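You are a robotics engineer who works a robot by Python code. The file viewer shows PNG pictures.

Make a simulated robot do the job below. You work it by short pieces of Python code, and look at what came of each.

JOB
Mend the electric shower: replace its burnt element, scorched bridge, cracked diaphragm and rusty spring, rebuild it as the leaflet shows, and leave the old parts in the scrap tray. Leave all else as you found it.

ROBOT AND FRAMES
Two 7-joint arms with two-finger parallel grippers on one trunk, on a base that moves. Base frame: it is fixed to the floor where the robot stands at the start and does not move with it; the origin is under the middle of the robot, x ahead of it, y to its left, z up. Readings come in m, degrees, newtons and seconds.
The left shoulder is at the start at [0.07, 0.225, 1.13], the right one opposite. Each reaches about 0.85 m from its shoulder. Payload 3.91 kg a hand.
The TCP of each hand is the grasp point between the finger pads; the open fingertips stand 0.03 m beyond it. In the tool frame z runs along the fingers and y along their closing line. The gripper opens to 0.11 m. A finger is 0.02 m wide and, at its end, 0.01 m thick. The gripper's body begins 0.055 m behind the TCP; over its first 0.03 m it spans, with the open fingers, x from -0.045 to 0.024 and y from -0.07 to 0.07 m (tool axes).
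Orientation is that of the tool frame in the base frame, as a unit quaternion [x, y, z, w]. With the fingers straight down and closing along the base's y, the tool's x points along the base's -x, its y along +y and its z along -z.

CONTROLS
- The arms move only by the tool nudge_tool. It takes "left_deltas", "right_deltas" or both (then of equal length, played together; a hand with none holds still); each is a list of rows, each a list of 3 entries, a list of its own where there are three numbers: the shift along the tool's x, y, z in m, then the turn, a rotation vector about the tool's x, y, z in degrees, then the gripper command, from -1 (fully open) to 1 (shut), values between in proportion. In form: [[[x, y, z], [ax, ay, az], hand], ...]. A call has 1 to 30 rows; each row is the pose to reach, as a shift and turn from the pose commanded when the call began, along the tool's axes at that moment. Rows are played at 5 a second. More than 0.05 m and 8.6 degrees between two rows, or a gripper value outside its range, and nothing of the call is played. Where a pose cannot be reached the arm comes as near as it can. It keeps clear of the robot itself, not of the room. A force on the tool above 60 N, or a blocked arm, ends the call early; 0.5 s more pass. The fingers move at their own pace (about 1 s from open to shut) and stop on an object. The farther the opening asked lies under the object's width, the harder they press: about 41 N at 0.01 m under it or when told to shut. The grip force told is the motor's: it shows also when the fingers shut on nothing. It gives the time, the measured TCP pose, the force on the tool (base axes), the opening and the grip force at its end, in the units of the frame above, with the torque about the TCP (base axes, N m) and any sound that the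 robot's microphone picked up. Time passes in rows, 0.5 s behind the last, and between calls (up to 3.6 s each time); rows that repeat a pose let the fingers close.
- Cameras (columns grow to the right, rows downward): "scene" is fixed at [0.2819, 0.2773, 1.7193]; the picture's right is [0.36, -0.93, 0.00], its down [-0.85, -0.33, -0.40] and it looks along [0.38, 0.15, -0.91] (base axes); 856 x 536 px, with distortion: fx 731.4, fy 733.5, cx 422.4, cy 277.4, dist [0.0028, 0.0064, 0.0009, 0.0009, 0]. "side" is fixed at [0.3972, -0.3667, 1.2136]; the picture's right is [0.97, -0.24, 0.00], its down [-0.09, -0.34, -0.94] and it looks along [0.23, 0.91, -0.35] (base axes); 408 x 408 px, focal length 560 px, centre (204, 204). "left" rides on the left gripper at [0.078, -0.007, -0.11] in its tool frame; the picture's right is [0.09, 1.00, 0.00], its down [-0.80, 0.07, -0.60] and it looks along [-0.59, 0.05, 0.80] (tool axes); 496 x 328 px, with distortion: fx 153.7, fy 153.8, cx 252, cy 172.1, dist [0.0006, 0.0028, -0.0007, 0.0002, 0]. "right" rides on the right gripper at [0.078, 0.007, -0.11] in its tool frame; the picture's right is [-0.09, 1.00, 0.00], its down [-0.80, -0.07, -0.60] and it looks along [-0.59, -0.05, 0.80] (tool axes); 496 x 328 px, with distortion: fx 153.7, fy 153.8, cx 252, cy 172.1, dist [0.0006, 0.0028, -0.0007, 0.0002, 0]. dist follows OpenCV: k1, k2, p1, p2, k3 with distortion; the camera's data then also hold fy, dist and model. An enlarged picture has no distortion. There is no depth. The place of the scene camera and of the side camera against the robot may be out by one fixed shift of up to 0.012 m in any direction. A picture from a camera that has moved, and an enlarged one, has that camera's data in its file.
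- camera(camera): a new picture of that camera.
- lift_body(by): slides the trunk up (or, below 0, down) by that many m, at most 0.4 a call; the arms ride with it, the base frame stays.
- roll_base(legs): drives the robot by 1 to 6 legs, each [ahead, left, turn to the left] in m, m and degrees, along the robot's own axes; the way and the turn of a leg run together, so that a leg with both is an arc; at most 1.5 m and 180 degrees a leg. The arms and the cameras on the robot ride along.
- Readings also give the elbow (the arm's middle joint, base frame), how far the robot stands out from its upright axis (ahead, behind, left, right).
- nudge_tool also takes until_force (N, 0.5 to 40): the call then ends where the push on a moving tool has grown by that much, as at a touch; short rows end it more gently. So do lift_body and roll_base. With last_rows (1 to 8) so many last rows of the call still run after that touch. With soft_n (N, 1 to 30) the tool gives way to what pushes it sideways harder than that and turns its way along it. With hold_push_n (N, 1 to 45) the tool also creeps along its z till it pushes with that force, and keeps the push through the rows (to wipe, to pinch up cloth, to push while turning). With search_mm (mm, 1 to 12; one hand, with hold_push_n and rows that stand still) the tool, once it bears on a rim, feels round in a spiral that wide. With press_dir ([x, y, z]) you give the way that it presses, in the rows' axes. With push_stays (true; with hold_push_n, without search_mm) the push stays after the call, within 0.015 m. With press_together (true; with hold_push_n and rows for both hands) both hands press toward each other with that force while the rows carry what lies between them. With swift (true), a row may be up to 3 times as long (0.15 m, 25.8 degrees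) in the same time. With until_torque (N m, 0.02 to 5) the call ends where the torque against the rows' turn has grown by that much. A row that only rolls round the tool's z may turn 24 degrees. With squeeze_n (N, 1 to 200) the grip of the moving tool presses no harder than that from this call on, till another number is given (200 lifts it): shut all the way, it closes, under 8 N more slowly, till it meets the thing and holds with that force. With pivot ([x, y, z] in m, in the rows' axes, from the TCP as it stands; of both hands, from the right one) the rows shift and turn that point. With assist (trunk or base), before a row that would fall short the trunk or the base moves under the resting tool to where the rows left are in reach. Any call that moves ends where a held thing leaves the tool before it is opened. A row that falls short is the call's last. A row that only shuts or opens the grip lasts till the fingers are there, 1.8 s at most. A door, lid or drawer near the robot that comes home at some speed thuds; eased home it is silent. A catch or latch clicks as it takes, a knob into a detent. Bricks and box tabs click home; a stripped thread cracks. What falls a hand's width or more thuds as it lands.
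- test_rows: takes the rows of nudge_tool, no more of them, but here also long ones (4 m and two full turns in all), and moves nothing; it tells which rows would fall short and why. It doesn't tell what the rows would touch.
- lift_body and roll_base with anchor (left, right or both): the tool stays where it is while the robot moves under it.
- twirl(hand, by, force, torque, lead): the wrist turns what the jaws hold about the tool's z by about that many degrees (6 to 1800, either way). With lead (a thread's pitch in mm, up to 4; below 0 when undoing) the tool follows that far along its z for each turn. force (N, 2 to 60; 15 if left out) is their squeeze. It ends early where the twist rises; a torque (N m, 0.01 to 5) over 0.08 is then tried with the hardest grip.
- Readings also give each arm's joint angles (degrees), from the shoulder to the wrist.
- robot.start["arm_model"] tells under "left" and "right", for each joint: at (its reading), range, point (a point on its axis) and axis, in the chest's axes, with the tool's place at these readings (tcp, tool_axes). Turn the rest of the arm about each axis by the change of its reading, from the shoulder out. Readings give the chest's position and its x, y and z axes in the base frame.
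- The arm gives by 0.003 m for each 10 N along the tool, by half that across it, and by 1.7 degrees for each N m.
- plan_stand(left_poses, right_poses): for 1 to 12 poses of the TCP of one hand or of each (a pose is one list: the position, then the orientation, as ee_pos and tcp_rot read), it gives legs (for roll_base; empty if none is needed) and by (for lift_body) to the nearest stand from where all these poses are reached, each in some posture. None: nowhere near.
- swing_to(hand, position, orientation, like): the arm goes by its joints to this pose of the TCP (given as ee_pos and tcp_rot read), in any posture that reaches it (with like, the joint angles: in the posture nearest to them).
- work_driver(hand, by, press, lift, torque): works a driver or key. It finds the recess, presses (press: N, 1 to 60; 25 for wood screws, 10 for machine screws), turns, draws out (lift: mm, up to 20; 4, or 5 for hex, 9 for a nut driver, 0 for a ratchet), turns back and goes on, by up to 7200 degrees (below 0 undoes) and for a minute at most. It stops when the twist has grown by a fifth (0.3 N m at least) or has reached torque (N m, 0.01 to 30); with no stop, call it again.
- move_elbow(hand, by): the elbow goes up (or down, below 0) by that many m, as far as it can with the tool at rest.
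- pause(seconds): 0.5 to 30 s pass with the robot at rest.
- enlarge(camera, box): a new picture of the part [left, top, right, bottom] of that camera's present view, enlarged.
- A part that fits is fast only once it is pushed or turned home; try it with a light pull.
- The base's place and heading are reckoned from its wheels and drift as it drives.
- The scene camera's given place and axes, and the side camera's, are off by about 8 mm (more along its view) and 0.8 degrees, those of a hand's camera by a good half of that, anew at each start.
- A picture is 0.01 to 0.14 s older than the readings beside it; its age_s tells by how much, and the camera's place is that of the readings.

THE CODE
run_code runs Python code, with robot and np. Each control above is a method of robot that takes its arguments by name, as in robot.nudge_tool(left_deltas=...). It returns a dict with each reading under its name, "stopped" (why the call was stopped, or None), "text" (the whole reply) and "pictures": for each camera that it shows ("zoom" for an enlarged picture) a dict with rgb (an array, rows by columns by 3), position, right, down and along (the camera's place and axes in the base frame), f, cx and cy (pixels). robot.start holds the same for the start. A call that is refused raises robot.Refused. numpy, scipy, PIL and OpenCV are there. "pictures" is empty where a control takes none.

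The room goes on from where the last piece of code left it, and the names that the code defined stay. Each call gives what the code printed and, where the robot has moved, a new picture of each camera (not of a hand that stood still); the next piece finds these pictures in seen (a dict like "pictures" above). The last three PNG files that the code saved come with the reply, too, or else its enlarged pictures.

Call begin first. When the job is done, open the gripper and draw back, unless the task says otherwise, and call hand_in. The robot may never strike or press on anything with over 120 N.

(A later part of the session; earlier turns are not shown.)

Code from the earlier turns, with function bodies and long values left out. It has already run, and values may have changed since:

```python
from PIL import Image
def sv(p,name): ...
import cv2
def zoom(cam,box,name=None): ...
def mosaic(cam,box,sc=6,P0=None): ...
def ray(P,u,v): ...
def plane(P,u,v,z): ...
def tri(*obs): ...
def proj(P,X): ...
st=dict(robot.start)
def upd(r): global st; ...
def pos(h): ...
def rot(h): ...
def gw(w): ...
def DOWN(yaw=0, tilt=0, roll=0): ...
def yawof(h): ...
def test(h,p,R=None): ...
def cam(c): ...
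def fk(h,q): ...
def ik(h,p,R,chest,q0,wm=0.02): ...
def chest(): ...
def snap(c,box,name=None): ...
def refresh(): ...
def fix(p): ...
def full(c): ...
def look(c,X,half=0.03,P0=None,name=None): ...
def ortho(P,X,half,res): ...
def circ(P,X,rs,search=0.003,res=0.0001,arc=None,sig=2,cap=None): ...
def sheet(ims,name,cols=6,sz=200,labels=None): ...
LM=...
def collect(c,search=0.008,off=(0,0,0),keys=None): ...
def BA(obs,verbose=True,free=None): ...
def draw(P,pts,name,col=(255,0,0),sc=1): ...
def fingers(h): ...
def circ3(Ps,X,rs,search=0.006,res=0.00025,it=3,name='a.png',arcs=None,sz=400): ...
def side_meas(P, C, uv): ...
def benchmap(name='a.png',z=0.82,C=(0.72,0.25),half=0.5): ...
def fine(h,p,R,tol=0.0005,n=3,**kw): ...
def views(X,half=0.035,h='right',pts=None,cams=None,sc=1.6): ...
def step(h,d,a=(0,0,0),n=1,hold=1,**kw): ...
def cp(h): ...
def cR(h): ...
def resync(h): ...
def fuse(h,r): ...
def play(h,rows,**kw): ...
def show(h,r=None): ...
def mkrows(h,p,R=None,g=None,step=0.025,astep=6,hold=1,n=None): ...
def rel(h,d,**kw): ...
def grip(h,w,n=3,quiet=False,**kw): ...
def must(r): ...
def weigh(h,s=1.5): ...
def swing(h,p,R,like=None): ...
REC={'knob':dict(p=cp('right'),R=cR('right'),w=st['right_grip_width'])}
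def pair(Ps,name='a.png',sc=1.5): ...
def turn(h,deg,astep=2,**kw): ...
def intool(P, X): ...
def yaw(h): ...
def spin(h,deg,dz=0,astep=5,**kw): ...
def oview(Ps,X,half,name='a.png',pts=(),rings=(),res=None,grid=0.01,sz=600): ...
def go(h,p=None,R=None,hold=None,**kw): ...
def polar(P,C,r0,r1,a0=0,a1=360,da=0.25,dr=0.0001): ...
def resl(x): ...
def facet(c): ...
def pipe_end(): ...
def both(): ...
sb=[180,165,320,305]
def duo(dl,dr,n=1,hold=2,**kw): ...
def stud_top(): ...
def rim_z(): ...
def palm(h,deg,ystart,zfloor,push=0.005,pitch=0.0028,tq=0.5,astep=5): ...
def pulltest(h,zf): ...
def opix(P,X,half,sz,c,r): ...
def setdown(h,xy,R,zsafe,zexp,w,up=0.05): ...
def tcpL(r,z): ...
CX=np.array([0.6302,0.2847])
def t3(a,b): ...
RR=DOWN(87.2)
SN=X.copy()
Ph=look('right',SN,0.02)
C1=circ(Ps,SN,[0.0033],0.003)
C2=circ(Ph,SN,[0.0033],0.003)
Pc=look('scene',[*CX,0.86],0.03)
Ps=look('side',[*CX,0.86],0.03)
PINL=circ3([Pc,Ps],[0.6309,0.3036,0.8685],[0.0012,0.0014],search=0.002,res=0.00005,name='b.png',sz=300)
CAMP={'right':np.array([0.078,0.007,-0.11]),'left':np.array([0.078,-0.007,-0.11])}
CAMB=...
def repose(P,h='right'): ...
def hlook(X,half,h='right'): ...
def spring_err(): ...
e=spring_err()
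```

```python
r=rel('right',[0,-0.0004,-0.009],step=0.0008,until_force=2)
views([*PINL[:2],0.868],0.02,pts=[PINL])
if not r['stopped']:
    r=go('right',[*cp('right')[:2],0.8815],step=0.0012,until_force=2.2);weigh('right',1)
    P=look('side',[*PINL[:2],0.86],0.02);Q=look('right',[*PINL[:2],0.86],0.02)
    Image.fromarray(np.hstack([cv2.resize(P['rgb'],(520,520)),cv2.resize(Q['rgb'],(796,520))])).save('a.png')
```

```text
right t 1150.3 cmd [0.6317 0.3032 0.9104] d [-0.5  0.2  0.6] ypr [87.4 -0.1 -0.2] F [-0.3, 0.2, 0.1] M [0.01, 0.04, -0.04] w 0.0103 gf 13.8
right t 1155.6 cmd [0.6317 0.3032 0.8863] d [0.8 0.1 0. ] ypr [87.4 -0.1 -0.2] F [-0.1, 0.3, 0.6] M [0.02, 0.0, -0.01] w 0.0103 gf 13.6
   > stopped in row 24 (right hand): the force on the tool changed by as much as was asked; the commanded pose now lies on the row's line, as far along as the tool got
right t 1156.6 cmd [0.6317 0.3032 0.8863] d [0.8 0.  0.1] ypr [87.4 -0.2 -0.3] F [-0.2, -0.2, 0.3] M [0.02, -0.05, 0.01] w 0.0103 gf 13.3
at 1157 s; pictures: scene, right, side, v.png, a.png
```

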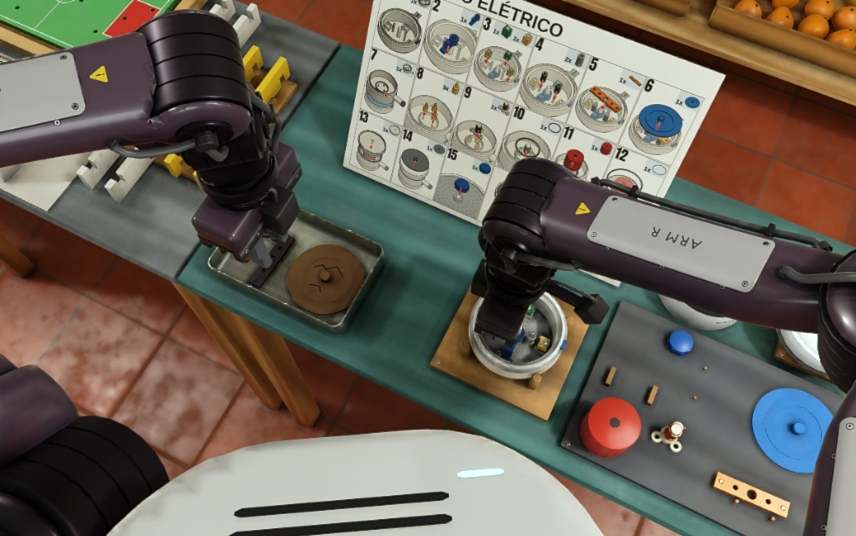

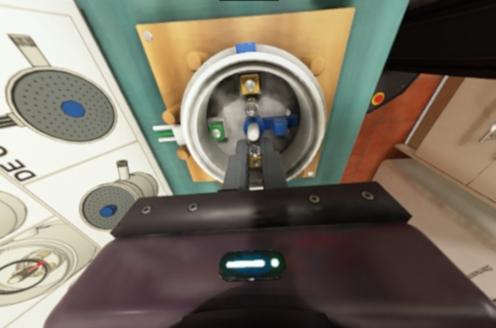

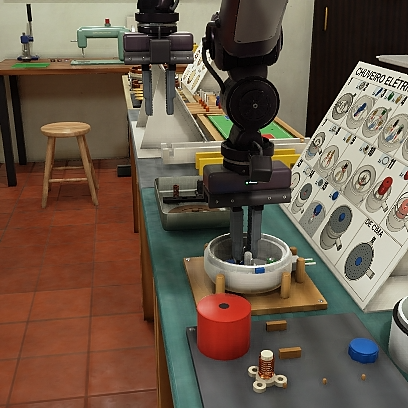

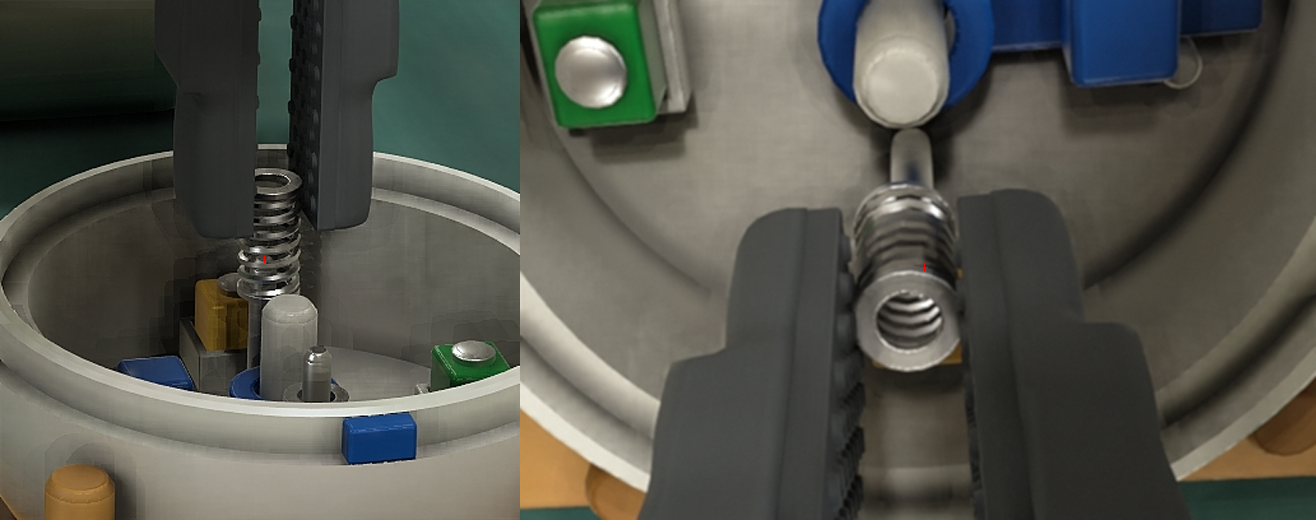

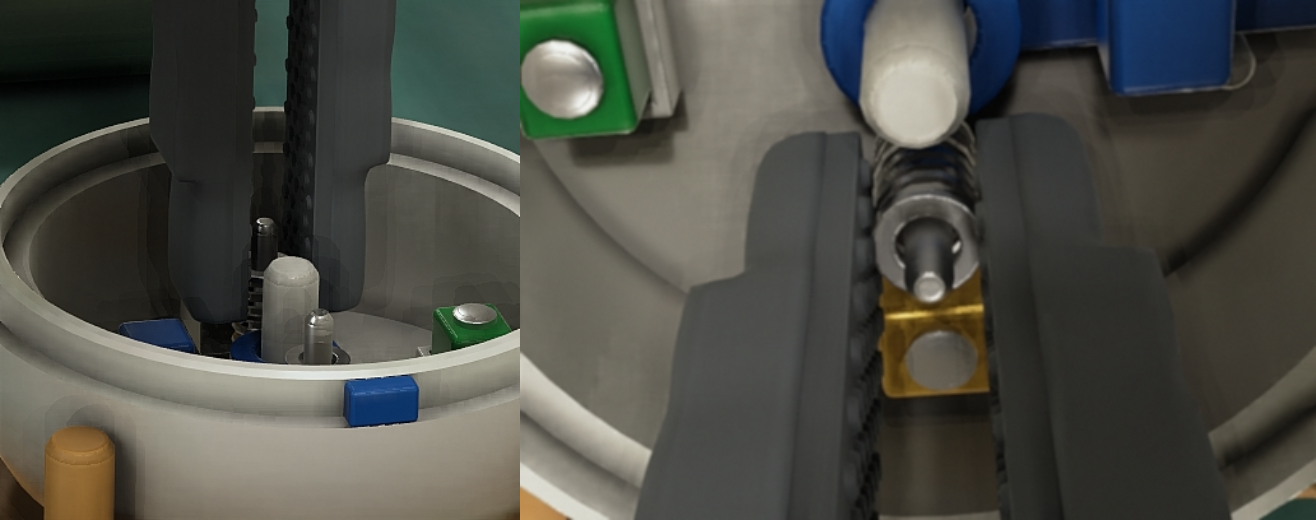

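```python
grip('right',0.017);must(rel('right',[0,0,0.03],step=0.002,until_force=3));must(rel('right',[0,0,0.05],quiet=True))
BN=LM['bh'][0].copy()
must(go('right',[0.60,0.10,0.98],RR,w=0.03,quiet=True))
Pc=look('scene',[*CX,0.85],0.045,name='b.png');Pb=look('scene',BN,0.05)
must(go('right',[BN[0],BN[1]+0.03,0.93],RR,quiet=True))
Ph=hlook(BN,0.05)
oview([Ph,Pb],BN,0.05,sz=700)
```

```text
right t 1157.7 cmd [0.6318 0.3032 0.8862] d [ 0.4  0.  -0.3] ypr [87.4 -0.1 -0.2] F [0.9, 0.3, -0.1] M [0.02, -0.03, 0.0] w 0.0175 gf 0.0
right t 1161.1 cmd [0.6318 0.3031 0.9162] d [ 0.1 -0.4  0. ] ypr [87.4 -0.1 -0.2] F [0.3, 0.3, 0.5] M [0.01, -0.02, 0.02] w 0.0175 gf 0.1
at 1168 s; pictures: scene, right, side, b.png, a.png
```

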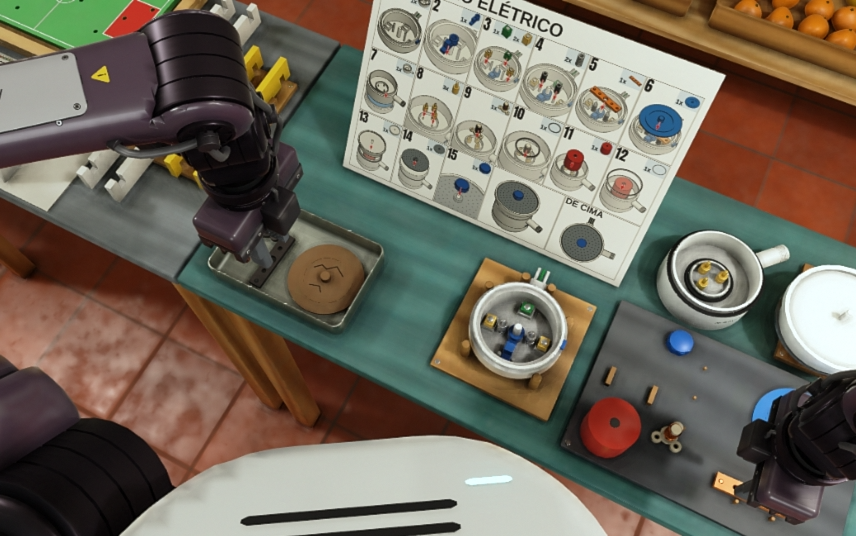

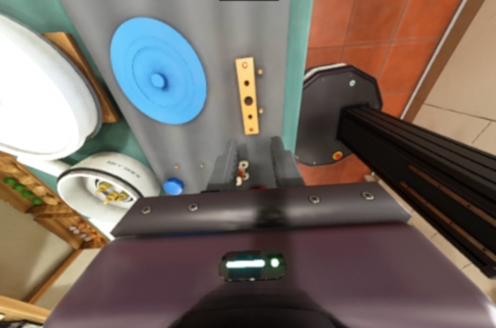

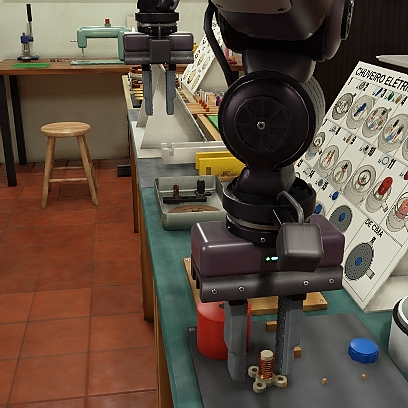

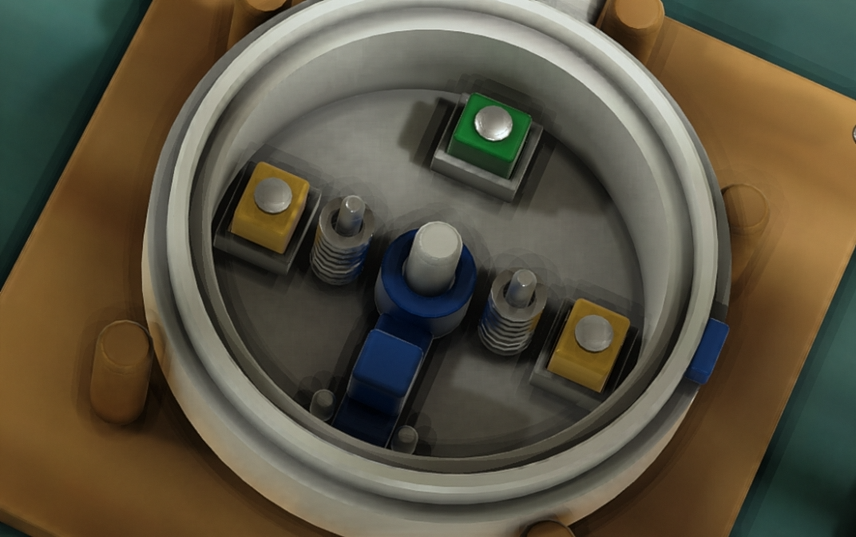

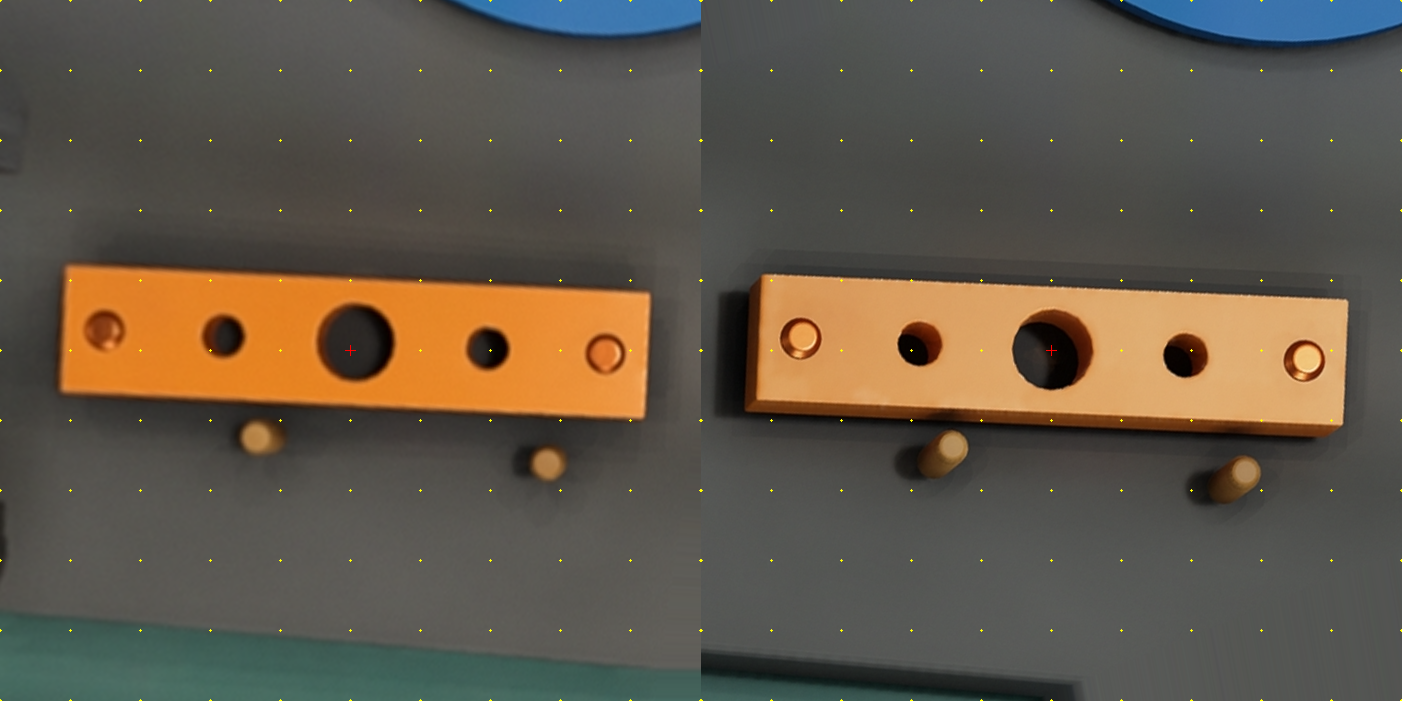

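```python
RBn=DOWN(87.4);GB=np.array([0.5472,-0.0348])
must(go('right',[*GB,0.885],RBn,w=0.03,step=0.008))
Ph=hlook(BN,0.02);C,r_,s,_=circ(Ph,BN,[0.0055,0.0057],0.004);print(C,s);assert s>0.5
r=go('right',[*GB,0.8622],RBn,step=0.0015,until_force=2.5)
views(BN,0.03,cams=['right'])
```

```text
right t 1170.3 cmd [ 0.5471 -0.0351  0.8846] d [-0.3 -1.1 -1.3] ypr [87.2  0.   0. ] F [-0.6, 0.1, 0.2] M [0.02, 0.0, -0.01] w 0.0304 gf 0.1
[ 0.5475 -0.0295  0.8364] 1.0267872182693571
right t 1174.4 cmd [ 0.5471 -0.0347  0.8625] d [-0.3  0.4  1.1] ypr [87.2 -0.1 -0.1] F [0.1, -0.1, 0.2] M [-0.03, 0.02, 0.0] w 0.0304 gf 0.0
at 1174 s; pictures: scene, right, side, v.png
```

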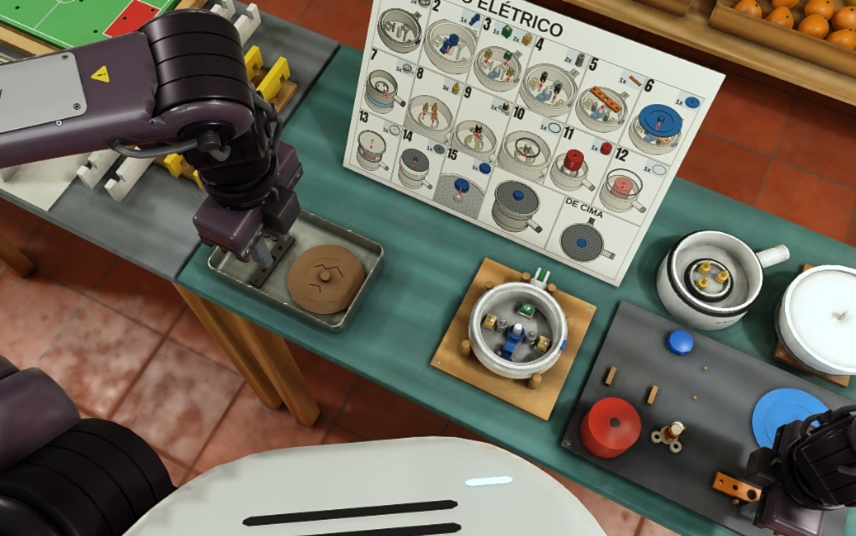

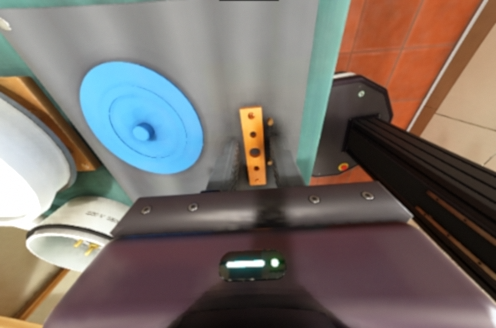

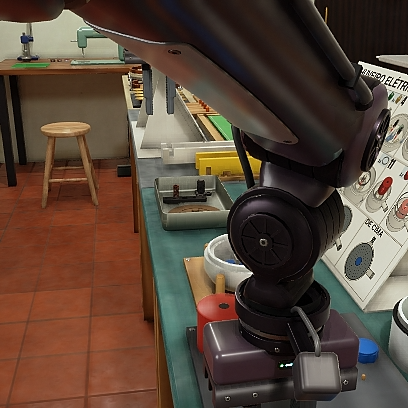

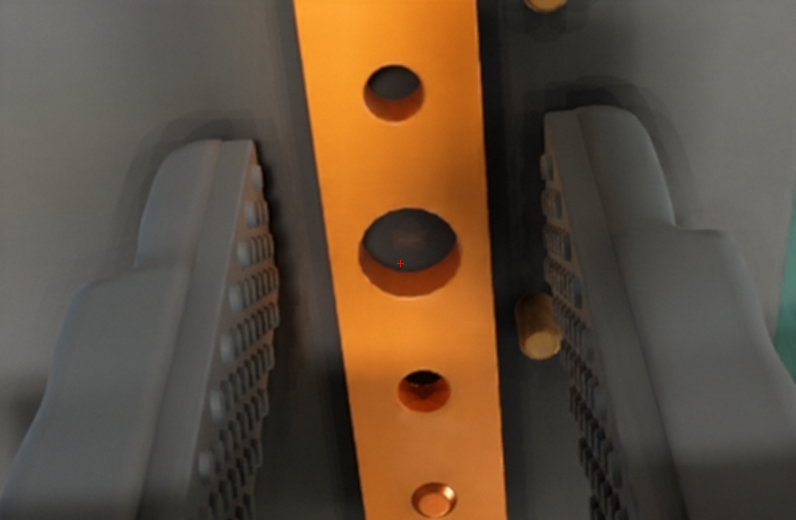

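```python
rel('right',[-0.0003,0,0],quiet=True)
grip('right',0.0,squeeze_n=30);weigh('right',1)
assert abs(st['right_grip_width']-0.0172)<0.001
must(rel('right',[0,0,0.02],step=0.003,until_force=3))
DZB=0.8364-0.8625
def held_holes():
    z=cp('right')[2]+DZB;d=-cR('right').apply([1,0,0]);c=cp('right')+d*0.0042;c[2]=z
    P=hlook(c,0.03);o=[circ(P,c+d*k*0.019,[0.0055,0.0057] if k==0 else [0.003,0.0032],0.003) for k in(-1,0,1)]
    return [cR('right').inv().apply(x[0]-cp('right')) for x in o],[x[3] for x in o]
HH,ims=held_holes();print(HH)
must(rel('right',[0,0,0.08],quiet=True))
Pc=look('scene',[*CX,0.86],0.03);Ps=look('side',[*CX,0.86],0.03)
PT=[circ3([Pc,Ps],[0.630+0.0009*k,0.2855+0.019*k,0.8686],[0.0012,0.0014] if k else [0.0041,0.0043],search=0.002,res=0.00005 if k else 0.0001,name=None) for k in(-1,0,1)]
print('cap yaw',np.degrees(np.arctan2(*(PT[2]-PT[0])[[1,0]])))
must(go('right',[0.630,0.285-0.0045,0.965],RR,quiet=True))
must(go('right',[0.6305,0.284-0.0042,0.925],RR,step=0.008))
sheet(ims,'b.png',3,250);views([*CX,0.88],0.04)
```

```text
right t 1177.1 cmd [ 0.5467 -0.0349  0.8624] d [-0.2 -0.4  0.1] ypr [87.2 -0.2  0.2] F [-0.1, 0.5, 1.9] M [0.01, 0.0, 0.0] w 0.0175 gf 23.8
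right t 1178.1 cmd [ 0.5467 -0.0349  0.8624] d [-0.3 -0.6  0.1] ypr [87.2 -0.2  0.3] F [0.6, 0.1, 1.2] M [-0.01, -0.04, 0.01] w 0.0175 gf 23.5
right t 1179.9 cmd [ 0.5468 -0.0349  0.8819] d [ 0.2  0.  -2.2] ypr [87.2 -0.2  0.3] F [-1.0, -0.2, 1.1] M [-0.01, 0.03, 0.02] w 0.0175 gf 24.3
[array([0.0149, 0.0011, 0.0261]), array([-0.0044,  0.001 ,  0.0261]), array([-0.0238,  0.001 ,  0.0261])]
[0.6291 0.2657 0.8686] [0.4 0.4] [(np.float64(0.0014), np.float64(0.53)), (np.float64(0.0012), np.float64(0.11))]
[0.6305 0.2844 0.8688] [0.7 0.7] [(np.float64(0.0043), np.float64(0.66)), (np.float64(0.0041), np.float64(0.07))]
[0.6301 0.3039 0.8699] [0.6 0.6] [(np.float64(0.0014), np.float64(0.59)), (np.float64(0.0012), np.float64(0.07))]
cap yaw 88.50533931828282
right t 1187.1 cmd [0.6305 0.2802 0.925 ] d [0.2 1.1 0.1] ypr [87.2 -0.  -0.2] F [0.6, -0.4, 0.1] M [-0.03, 0.01, 0.02] w 0.0175 gf 24.6
at 1187 s; pictures: scene, right, side, b.png, v.png
```

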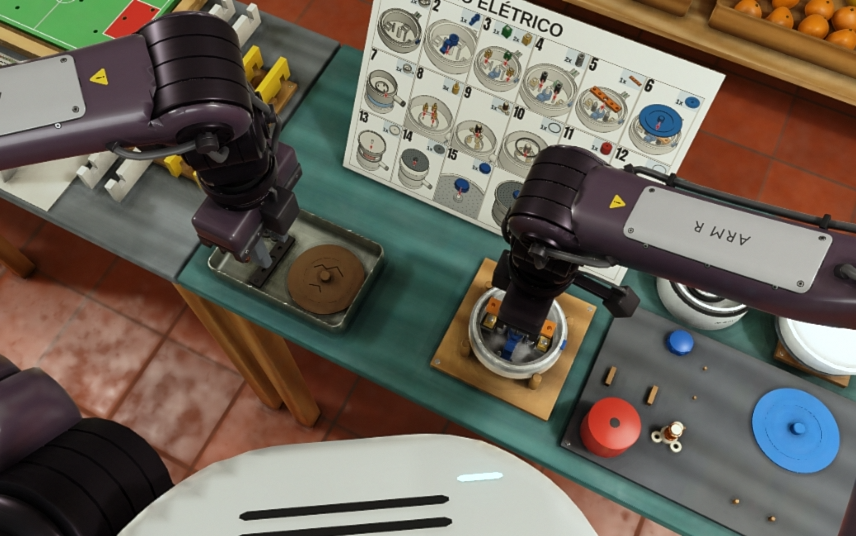

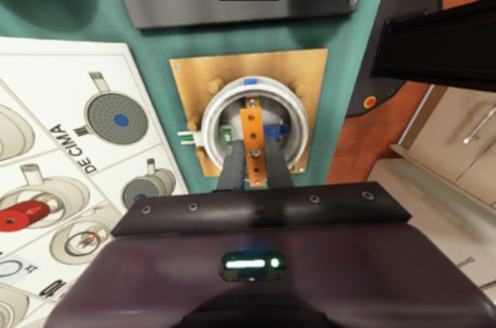

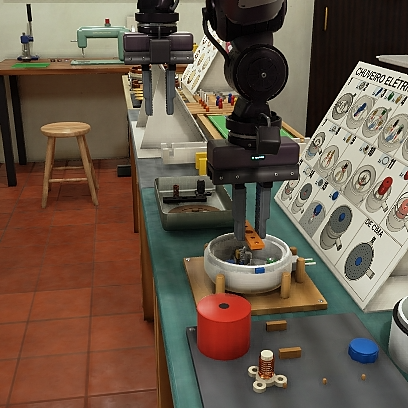

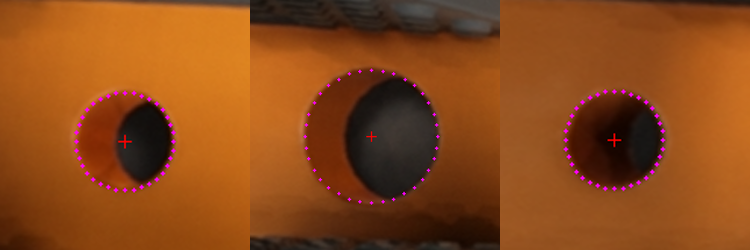

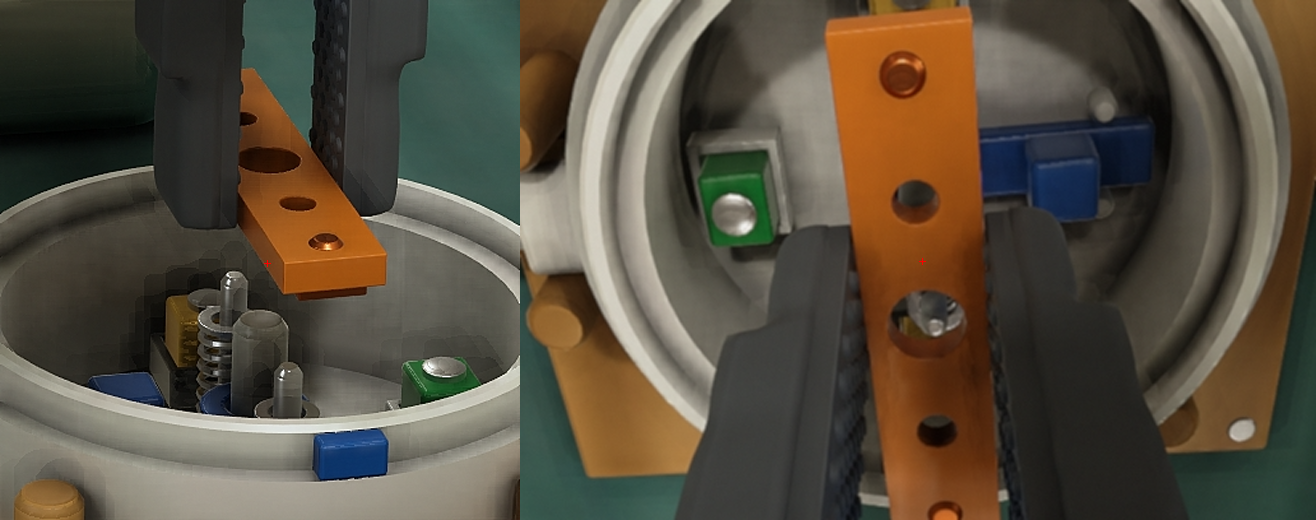

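```python
print(cp('right'), yaw('right'), pos('right'))
print(REC)
print(sb)
```

```text
[0.6305 0.2802 0.925 ] 87.21128704756259 [0.6307 0.2813 0.9251]
{'knob': {'p': array([0.6301, 0.2861, 0.993 ]), 'R': Rotation.from_matrix(array([[-0.0793, -0.9969,  0.0003],
                            [-0.9969,  0.0793,  0.0008],
                            [-0.0009, -0.0002, -1.    ]])), 'w': 0.0298, 'free': array([0.6301, 0.2864, 1.0013]), 'turns': 4.5, 'park': array([0.7001, 0.0878, 0.8606]), 'parkR': Rotation.from_matrix(array([[-0.0782, -0.9969,  0.0005],
                            [-0.9969,  0.0782,  0.0005],
                            [-0.0005, -0.0005, -1.    ]]))}, 'sieve': {'p': array([0.6292, 0.2866, 0.9857]), 'R': Rotation.from_matrix(array([[-0.078 , -0.997 , -0.0001],
                            [-0.997 ,  0.078 , -0.0015],
                            [ 0.0015, -0.    , -1.    ]])), 'w': 0.019, 'park': array([ 0.7855, -0.0768,  0.8751]), 'parkR': Rotation.from_matrix(array([[-0.0781, -0.9969,  0.    ],
                            [-0.9969,  0.0781,  0.    ],
                            [-0.    , -0.    , -1.    ]]))}, 'spreader': {'p': array([0.6317, 0.2855, 0.986 ]), 'R': Rotation.from_matrix(array([[-0.0766, -0.9971,  0.0005],
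                            [-0.9971,  0.0766,  0.0004],
                            [-0.0005, -0.0004, -1.    ]])), 'park': array([ 0.7856, -0.0772,  0.907 ]), 'parkR': Rotation.from_matrix(array([[-0.0818, -0.9966,  0.0004],
                            [-0.9966,  0.0818, -0.0005],
                            [ 0.0004, -0.0005, -1.    ]]))}, 'spreaderL': {'p': array([0.6299, 0.2855, 0.981 ]), 'R': Rotation.from_matrix(array([[ 0.9969, -0.0783,  0.0004],
                            [-0.0783, -0.9969, -0.0003],
                            [ 0.0004,  0.0003, -1.    ]]))}, 'cup': {'p': array([0.6311, 0.285 , 0.9484]), 'R': Rotation.from_matrix(array([[-0.0776, -0.997 , -0.0006],
                            [-0.997 ,  0.0776, -0.0016],
                            [ 0.0017,  0.0004, -1.    ]])), 'w': 0.0589, 'free': array([0.6314, 0.2853, 0.9552]), 'ang': 750.0, 'park': array([0.5559, 0.1449, 0.885 ]), 'parkR': Rotation.from_matrix(array([[-0.0767, -0.9971, -0.0007],
                            [-0.9971,  0.0767, -0.0007],
                            [ 0.0007,  0.0007, -1.    ]]))}, 'elL': {'p': array([0.6305, 0.2856, 0.95  ]), 'w': 0.0143}, 'body': {'p': array([0.63  , 0.2845, 0.9278]), 'R': Rotation.from_matrix(array([[-0.0792, -0.9969,  0.0005],
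                            [-0.9969,  0.0792, -0.0005],
                            [ 0.0005, -0.0005, -1.    ]])), 'seat': array([0.63  , 0.2837, 0.9288]), 'park': array([0.7972, 0.0748, 0.8787]), 'parkR': Rotation.from_matrix(array([[ 0.6483, -0.7614, -0.0001],
                            [-0.7614, -0.6483,  0.0004],
                            [-0.0004, -0.0002, -1.    ]]))}, 'diaL': {'p': array([0.63  , 0.2847, 0.9065]), 'w': 0.0126}, 'brL': {'p': array([0.6303, 0.2847, 0.8904]), 'w': 0.0172}, 'spL': {'p': array([0.6309, 0.3036, 0.884 ]), 'w': 0.0103}, 'spR': {'p': array([0.6282, 0.1477, 0.8761]), 'C': array([0.628 , 0.1478, 0.8505]), 'tool': array([-0.0001,  0.0008,  0.0257])}}
[180, 165, 320, 305]
at 1187 s; pictures: none, as the robot has not moved
```

```python
go('right',[0.6302,0.2802,0.908],RR,step=0.004)
X=np.array([0.6300,0.2845,0.872])
views(X,0.035,h='right')
```

```text
right t 1188.3 cmd [0.6298 0.2802 0.9079] d [-1.6  0.2 -0.2] ypr [87.2 -0.  -0.2] F [0.2, -0.4, -0.6] M [0.04, -0.01, 0.02] w 0.0175 gf 24.5
at 1188 s; pictures: scene, right, side, v.png
```

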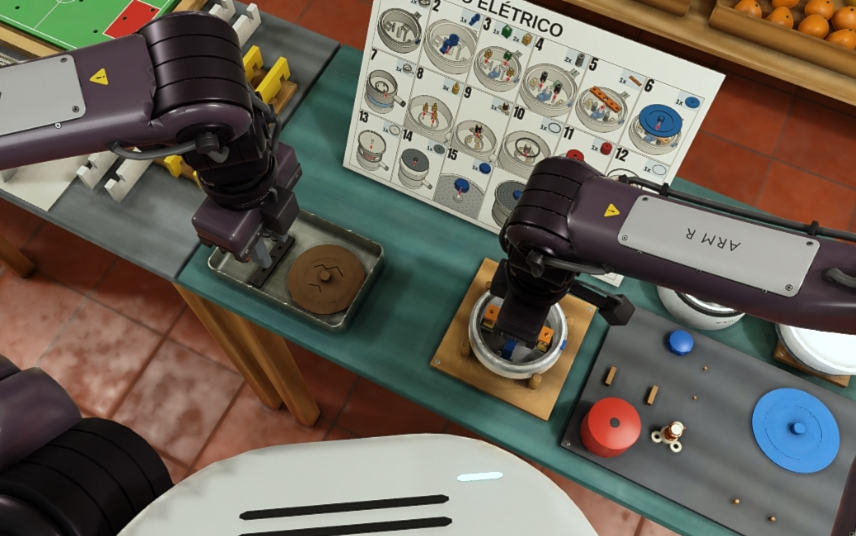

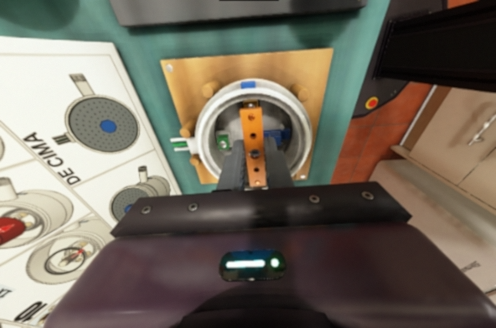

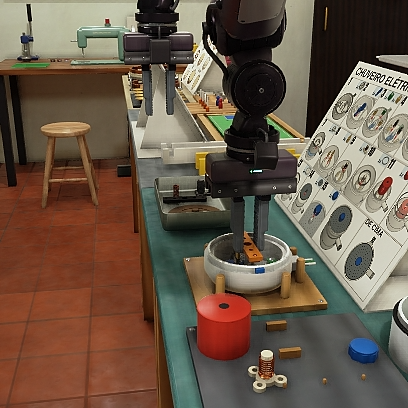

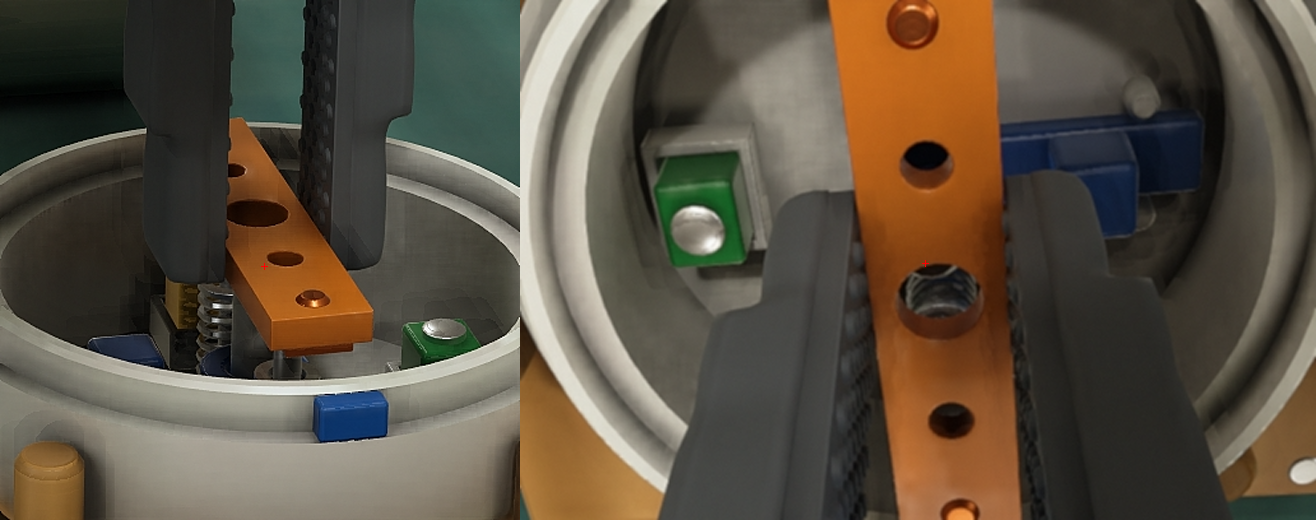

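```python
print(pos('right'), cp('right'))
Ps=look('side',X,0.04)
Ph=hlook(X+[0,0,0.005],0.04)
post=np.array([0.6300,0.2845,0.8686]); d=np.array([np.cos(np.radians(87.2)),np.sin(np.radians(87.2)),0])
zt=cp('right')[2]-0.0261
for k in (-1,0,1):
    C,r,s,v=circ(Ph,np.array([*(post+k*0.0192*d)[:2],zt]),[0.0030,0.00315,0.0033] if k else [0.0054,0.00565,0.0058],search=0.003)
    C2,r2,s2,v2=circ(Ps,np.array([*(post+k*0.0192*d)[:2],zt]),[0.0030,0.00315,0.0033] if k else [0.0054,0.00565,0.0058],search=0.003)
    print(k,post+k*0.0192*d,'hand',C,r,round(s,2),'side',C2,r2,round(s2,2))
pair([Ps,Ph],'a.png',1.5)
```

```text
[0.6282 0.2804 0.9077] [0.6298 0.2802 0.9079]
-1 [0.6291 0.2653 0.8686] hand [0.6282 0.2653 0.8818] 0.00315 0.9 side [0.6278 0.2674 0.8818] 0.00315 0.97
0 [0.63   0.2845 0.8686] hand [0.629  0.2846 0.8818] 0.0058 0.6 side [0.6287 0.2863 0.8818] 0.00565 0.84
1 [0.6309 0.3037 0.8686] hand [0.63   0.304  0.8818] 0.00315 1.02 side [0.6296 0.3052 0.8818] 0.003 0.57
Traceback (most recent call last):
  File "code100", line 10, in <module>
    pair([Ps,Ph],'a.png',1.5)
    ~~~~^^^^^^^^^^^^^^^^^^^^^
  File "code22", line 9, in pair
    Image.fromarray(cv2.resize(np.hstack([p['rgb'] for p in Ps]),None,fx=sc,fy=sc,interpolation=cv2.INTER_CUBIC)).save(name)
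                               ~~~~~~~~~^^^^^^^^^^^^^^^^^^^^^^^^
ValueError: all the input array dimensions except for the concatenation axis must match exactly, but along dimension 0, the array at index 0 has size 408 and the array at index 1 has size 324
at 1188 s; pictures: 1386_zoom.png, 1388_zoom.png
```

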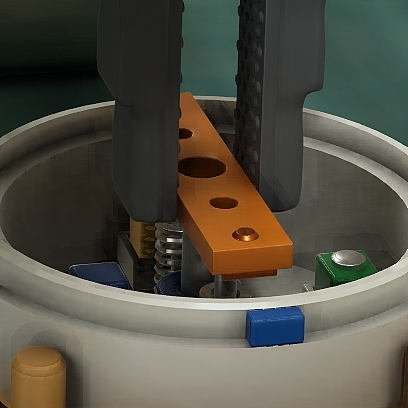

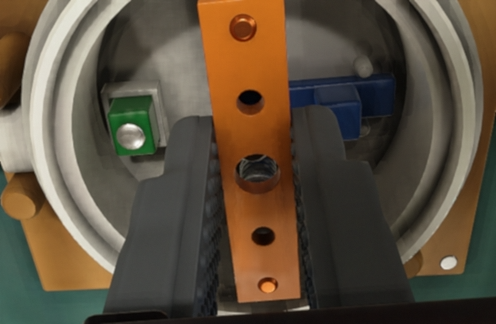

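```python
Pz=look('side',np.array([0.629,0.266,0.868]),0.018)
im=Pz['rgb'].copy()
im=cv2.resize(im,None,fx=2.5,fy=2.5,interpolation=cv2.INTER_CUBIC)
for x,c in ((0.6278,(0,255,0)),(0.6291,(255,0,0))):
    for z in np.arange(0.860,0.883,0.002):
        u,v=proj(Pz,np.array([x,0.2657,z]))
        cv2.circle(im,(int((u+.5)*2.5),int((v+.5)*2.5)),2,c,-1)
Image.fromarray(im).save('a.png')
```

```text
at 1188 s; pictures: a.png
```

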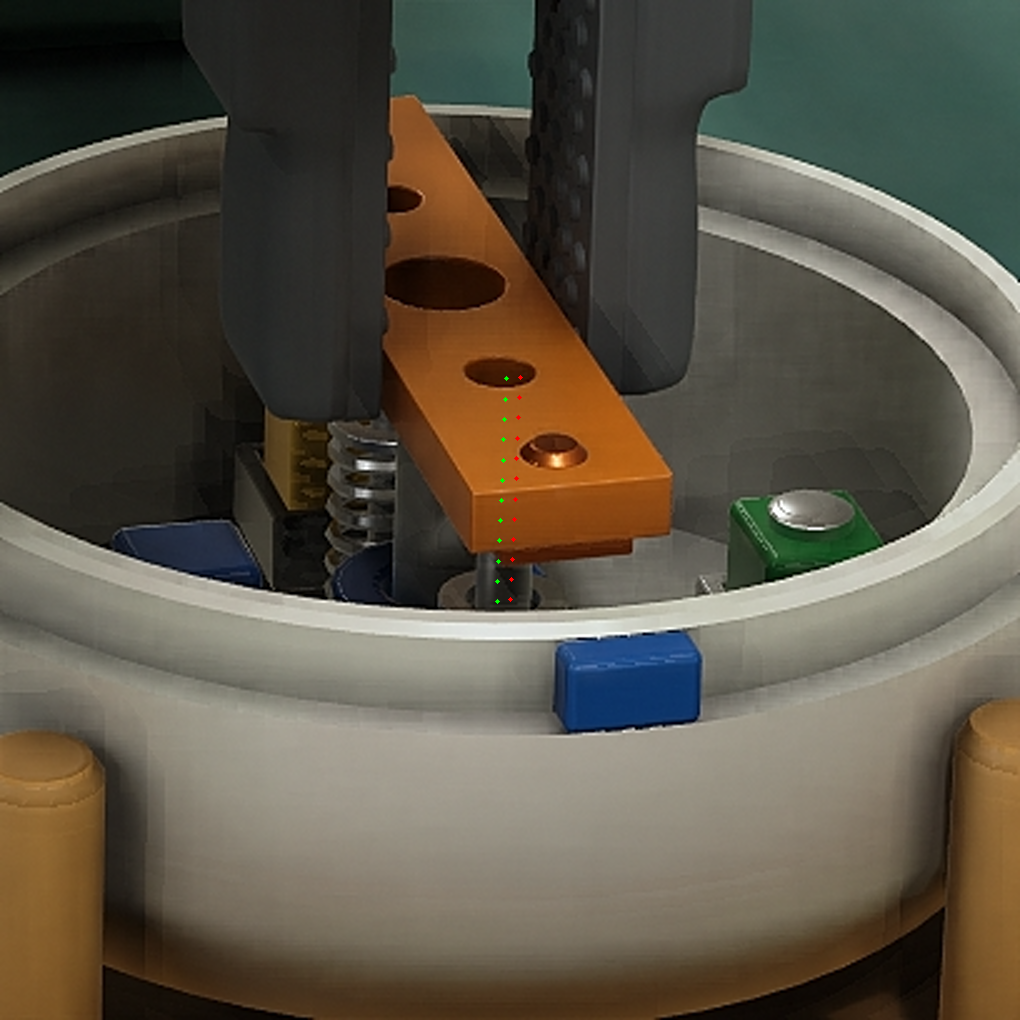

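```python
r=go('right',[0.6309,0.2802,0.9035],RR,step=0.002)
def pinview():
    Pz=look('side',np.array([0.629,0.266,0.868]),0.018)
    im=cv2.resize(Pz['rgb'].copy(),None,fx=2.5,fy=2.5,interpolation=cv2.INTER_CUBIC)
    for x,c in ((0.6284,(0,255,0)),):
        for z in np.arange(0.860,0.883,0.002):
            u,v=proj(Pz,np.array([x,0.2657,z]))
            cv2.circle(im,(int((u+.5)*2.5),int((v+.5)*2.5)),2,c,-1)
    Image.fromarray(im).save('a.png')
    return Pz
Pz=pinview()
Ph=hlook(X+[0,0,0.005],0.04)
zt=cp('right')[2]-0.0261
for k in (-1,0,1):
    C,r,s,v=circ(Ph,np.array([*(post+k*0.0192*d)[:2],zt]),[0.0030,0.00315,0.0033] if k else [0.0054,0.00565,0.0058],search=0.003)
    C2,r2,s2,v2=circ(Pz,np.array([*(post+k*0.0192*d)[:2],zt+0.0007]),[0.0030,0.00315,0.0033] if k else [0.0054,0.00565,0.0058],search=0.003)
    print(k,post+k*0.0192*d,'hand',C,r,round(s,2),'side',C2,r2,round(s2,2))
Image.fromarray(cv2.resize(Ph['rgb'],None,fx=2,fy=2,interpolation=cv2.INTER_CUBIC)).save('b.png')
```

```text
right t 1189.6 cmd [0.631  0.2804 0.9037] d [0.6 0.9 0.6] ypr [87.2 -0.  -0.2] F [0.4, 0.1, 0.8] M [0.0, -0.01, 0.04] w 0.0175 gf 24.2
-1 [0.6291 0.2653 0.8686] hand [0.6294 0.2655 0.8776] 0.00315 0.85 side [0.6294 0.2668 0.8783] 0.00315 0.97
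0 [0.63   0.2845 0.8686] hand [0.6303 0.2849 0.8776] 0.0058 0.65 side [0.6303 0.2858 0.8783] 0.0058 0.89
1 [0.6309 0.3037 0.8686] hand [0.6313 0.3041 0.8776] 0.00315 1.01 side [0.6311 0.3046 0.8783] 0.00315 0.59
at 1190 s; pictures: scene, right, side, a.png, b.png
```

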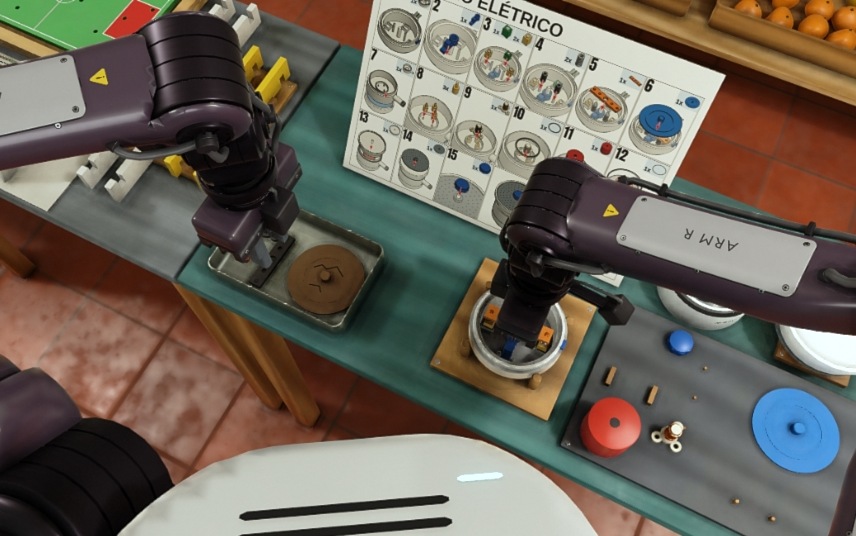

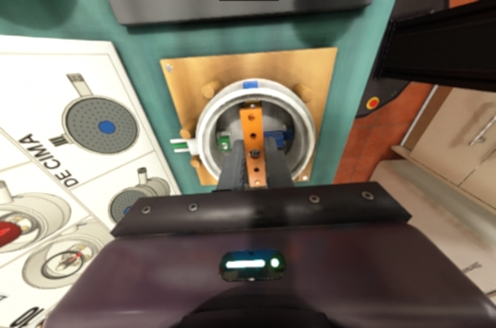

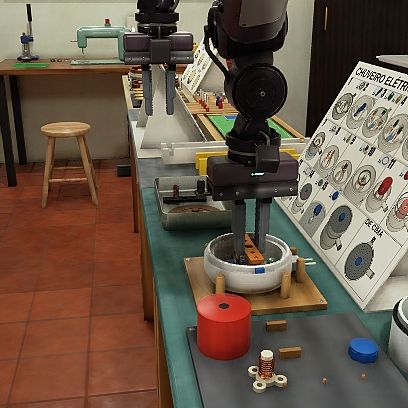

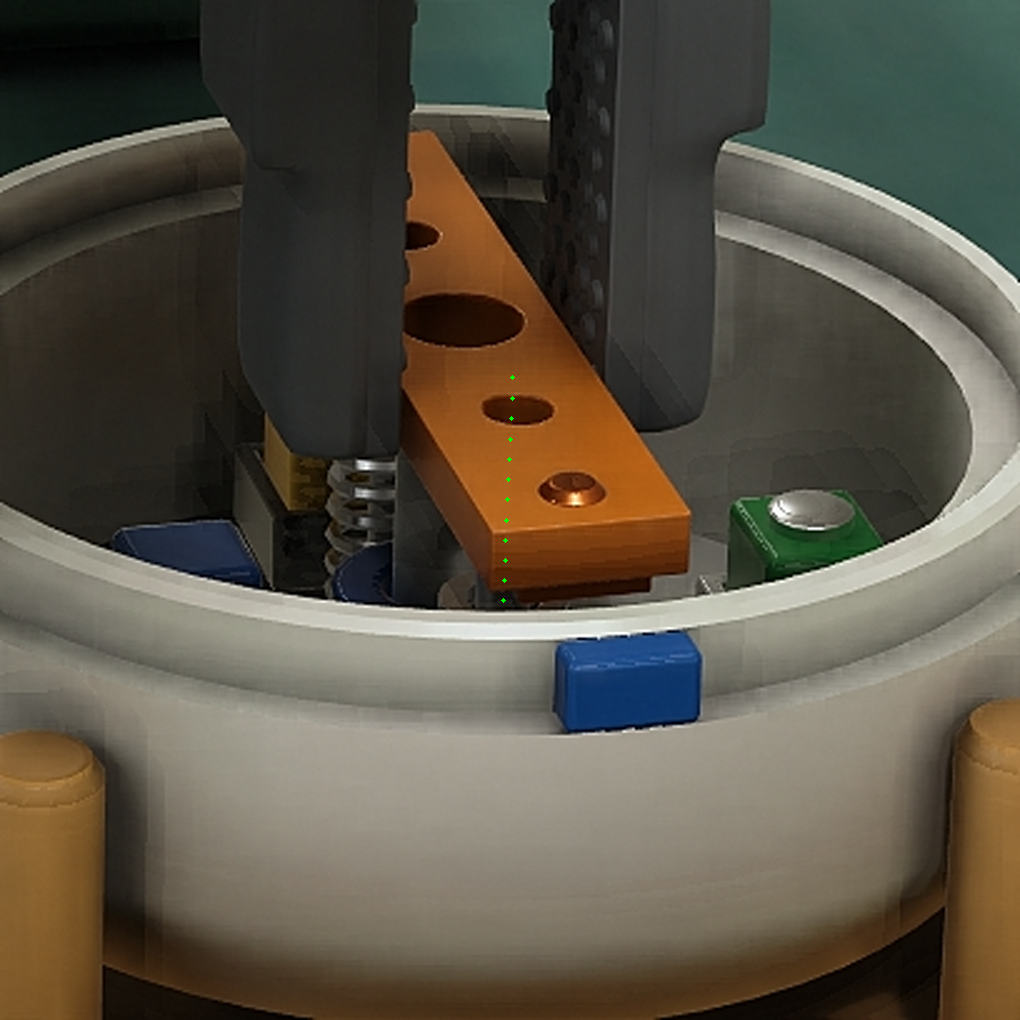

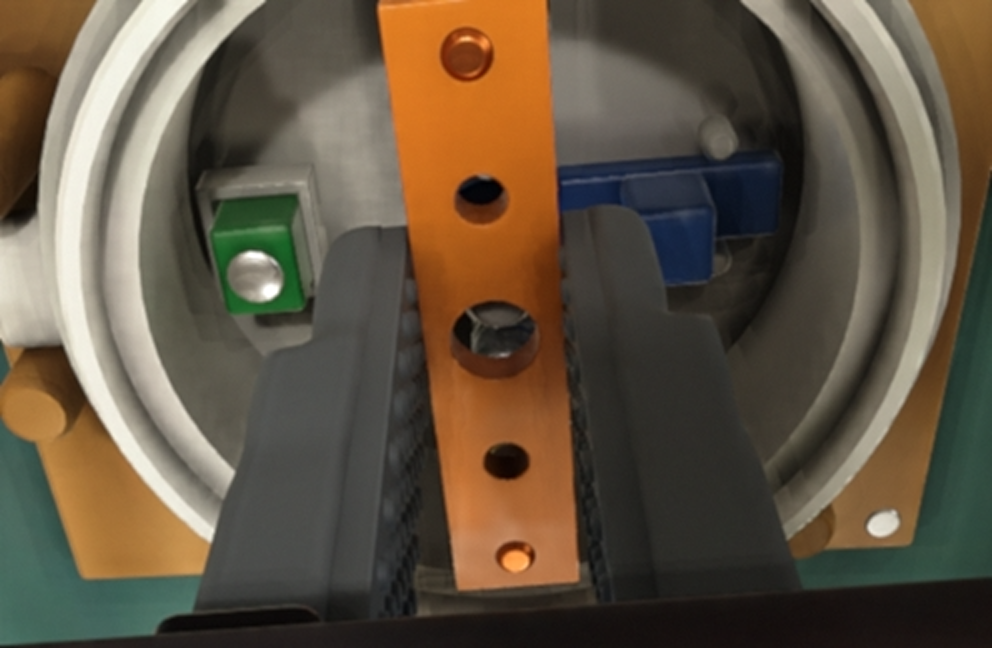

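```python
r=go('right',[0.6305,0.2801,0.8975],RR,step=0.0007,until_force=3)
print(r['stopped'])
Pz=pinview()
Ph=hlook(X+[0,0,0.0],0.04)
Image.fromarray(cv2.resize(Ph['rgb'],None,fx=2,fy=2,interpolation=cv2.INTER_CUBIC)).save('b.png')
```

```text
right t 1192.1 cmd [0.6303 0.2803 0.8974] d [-0.8  0.7 -0.4] ypr [87.2 -0.  -0.2] F [-0.4, -0.3, 0.0] M [0.0, 0.01, 0.0] w 0.0175 gf 24.2
None
at 1192 s; pictures: scene, right, side, a.png, b.png
```

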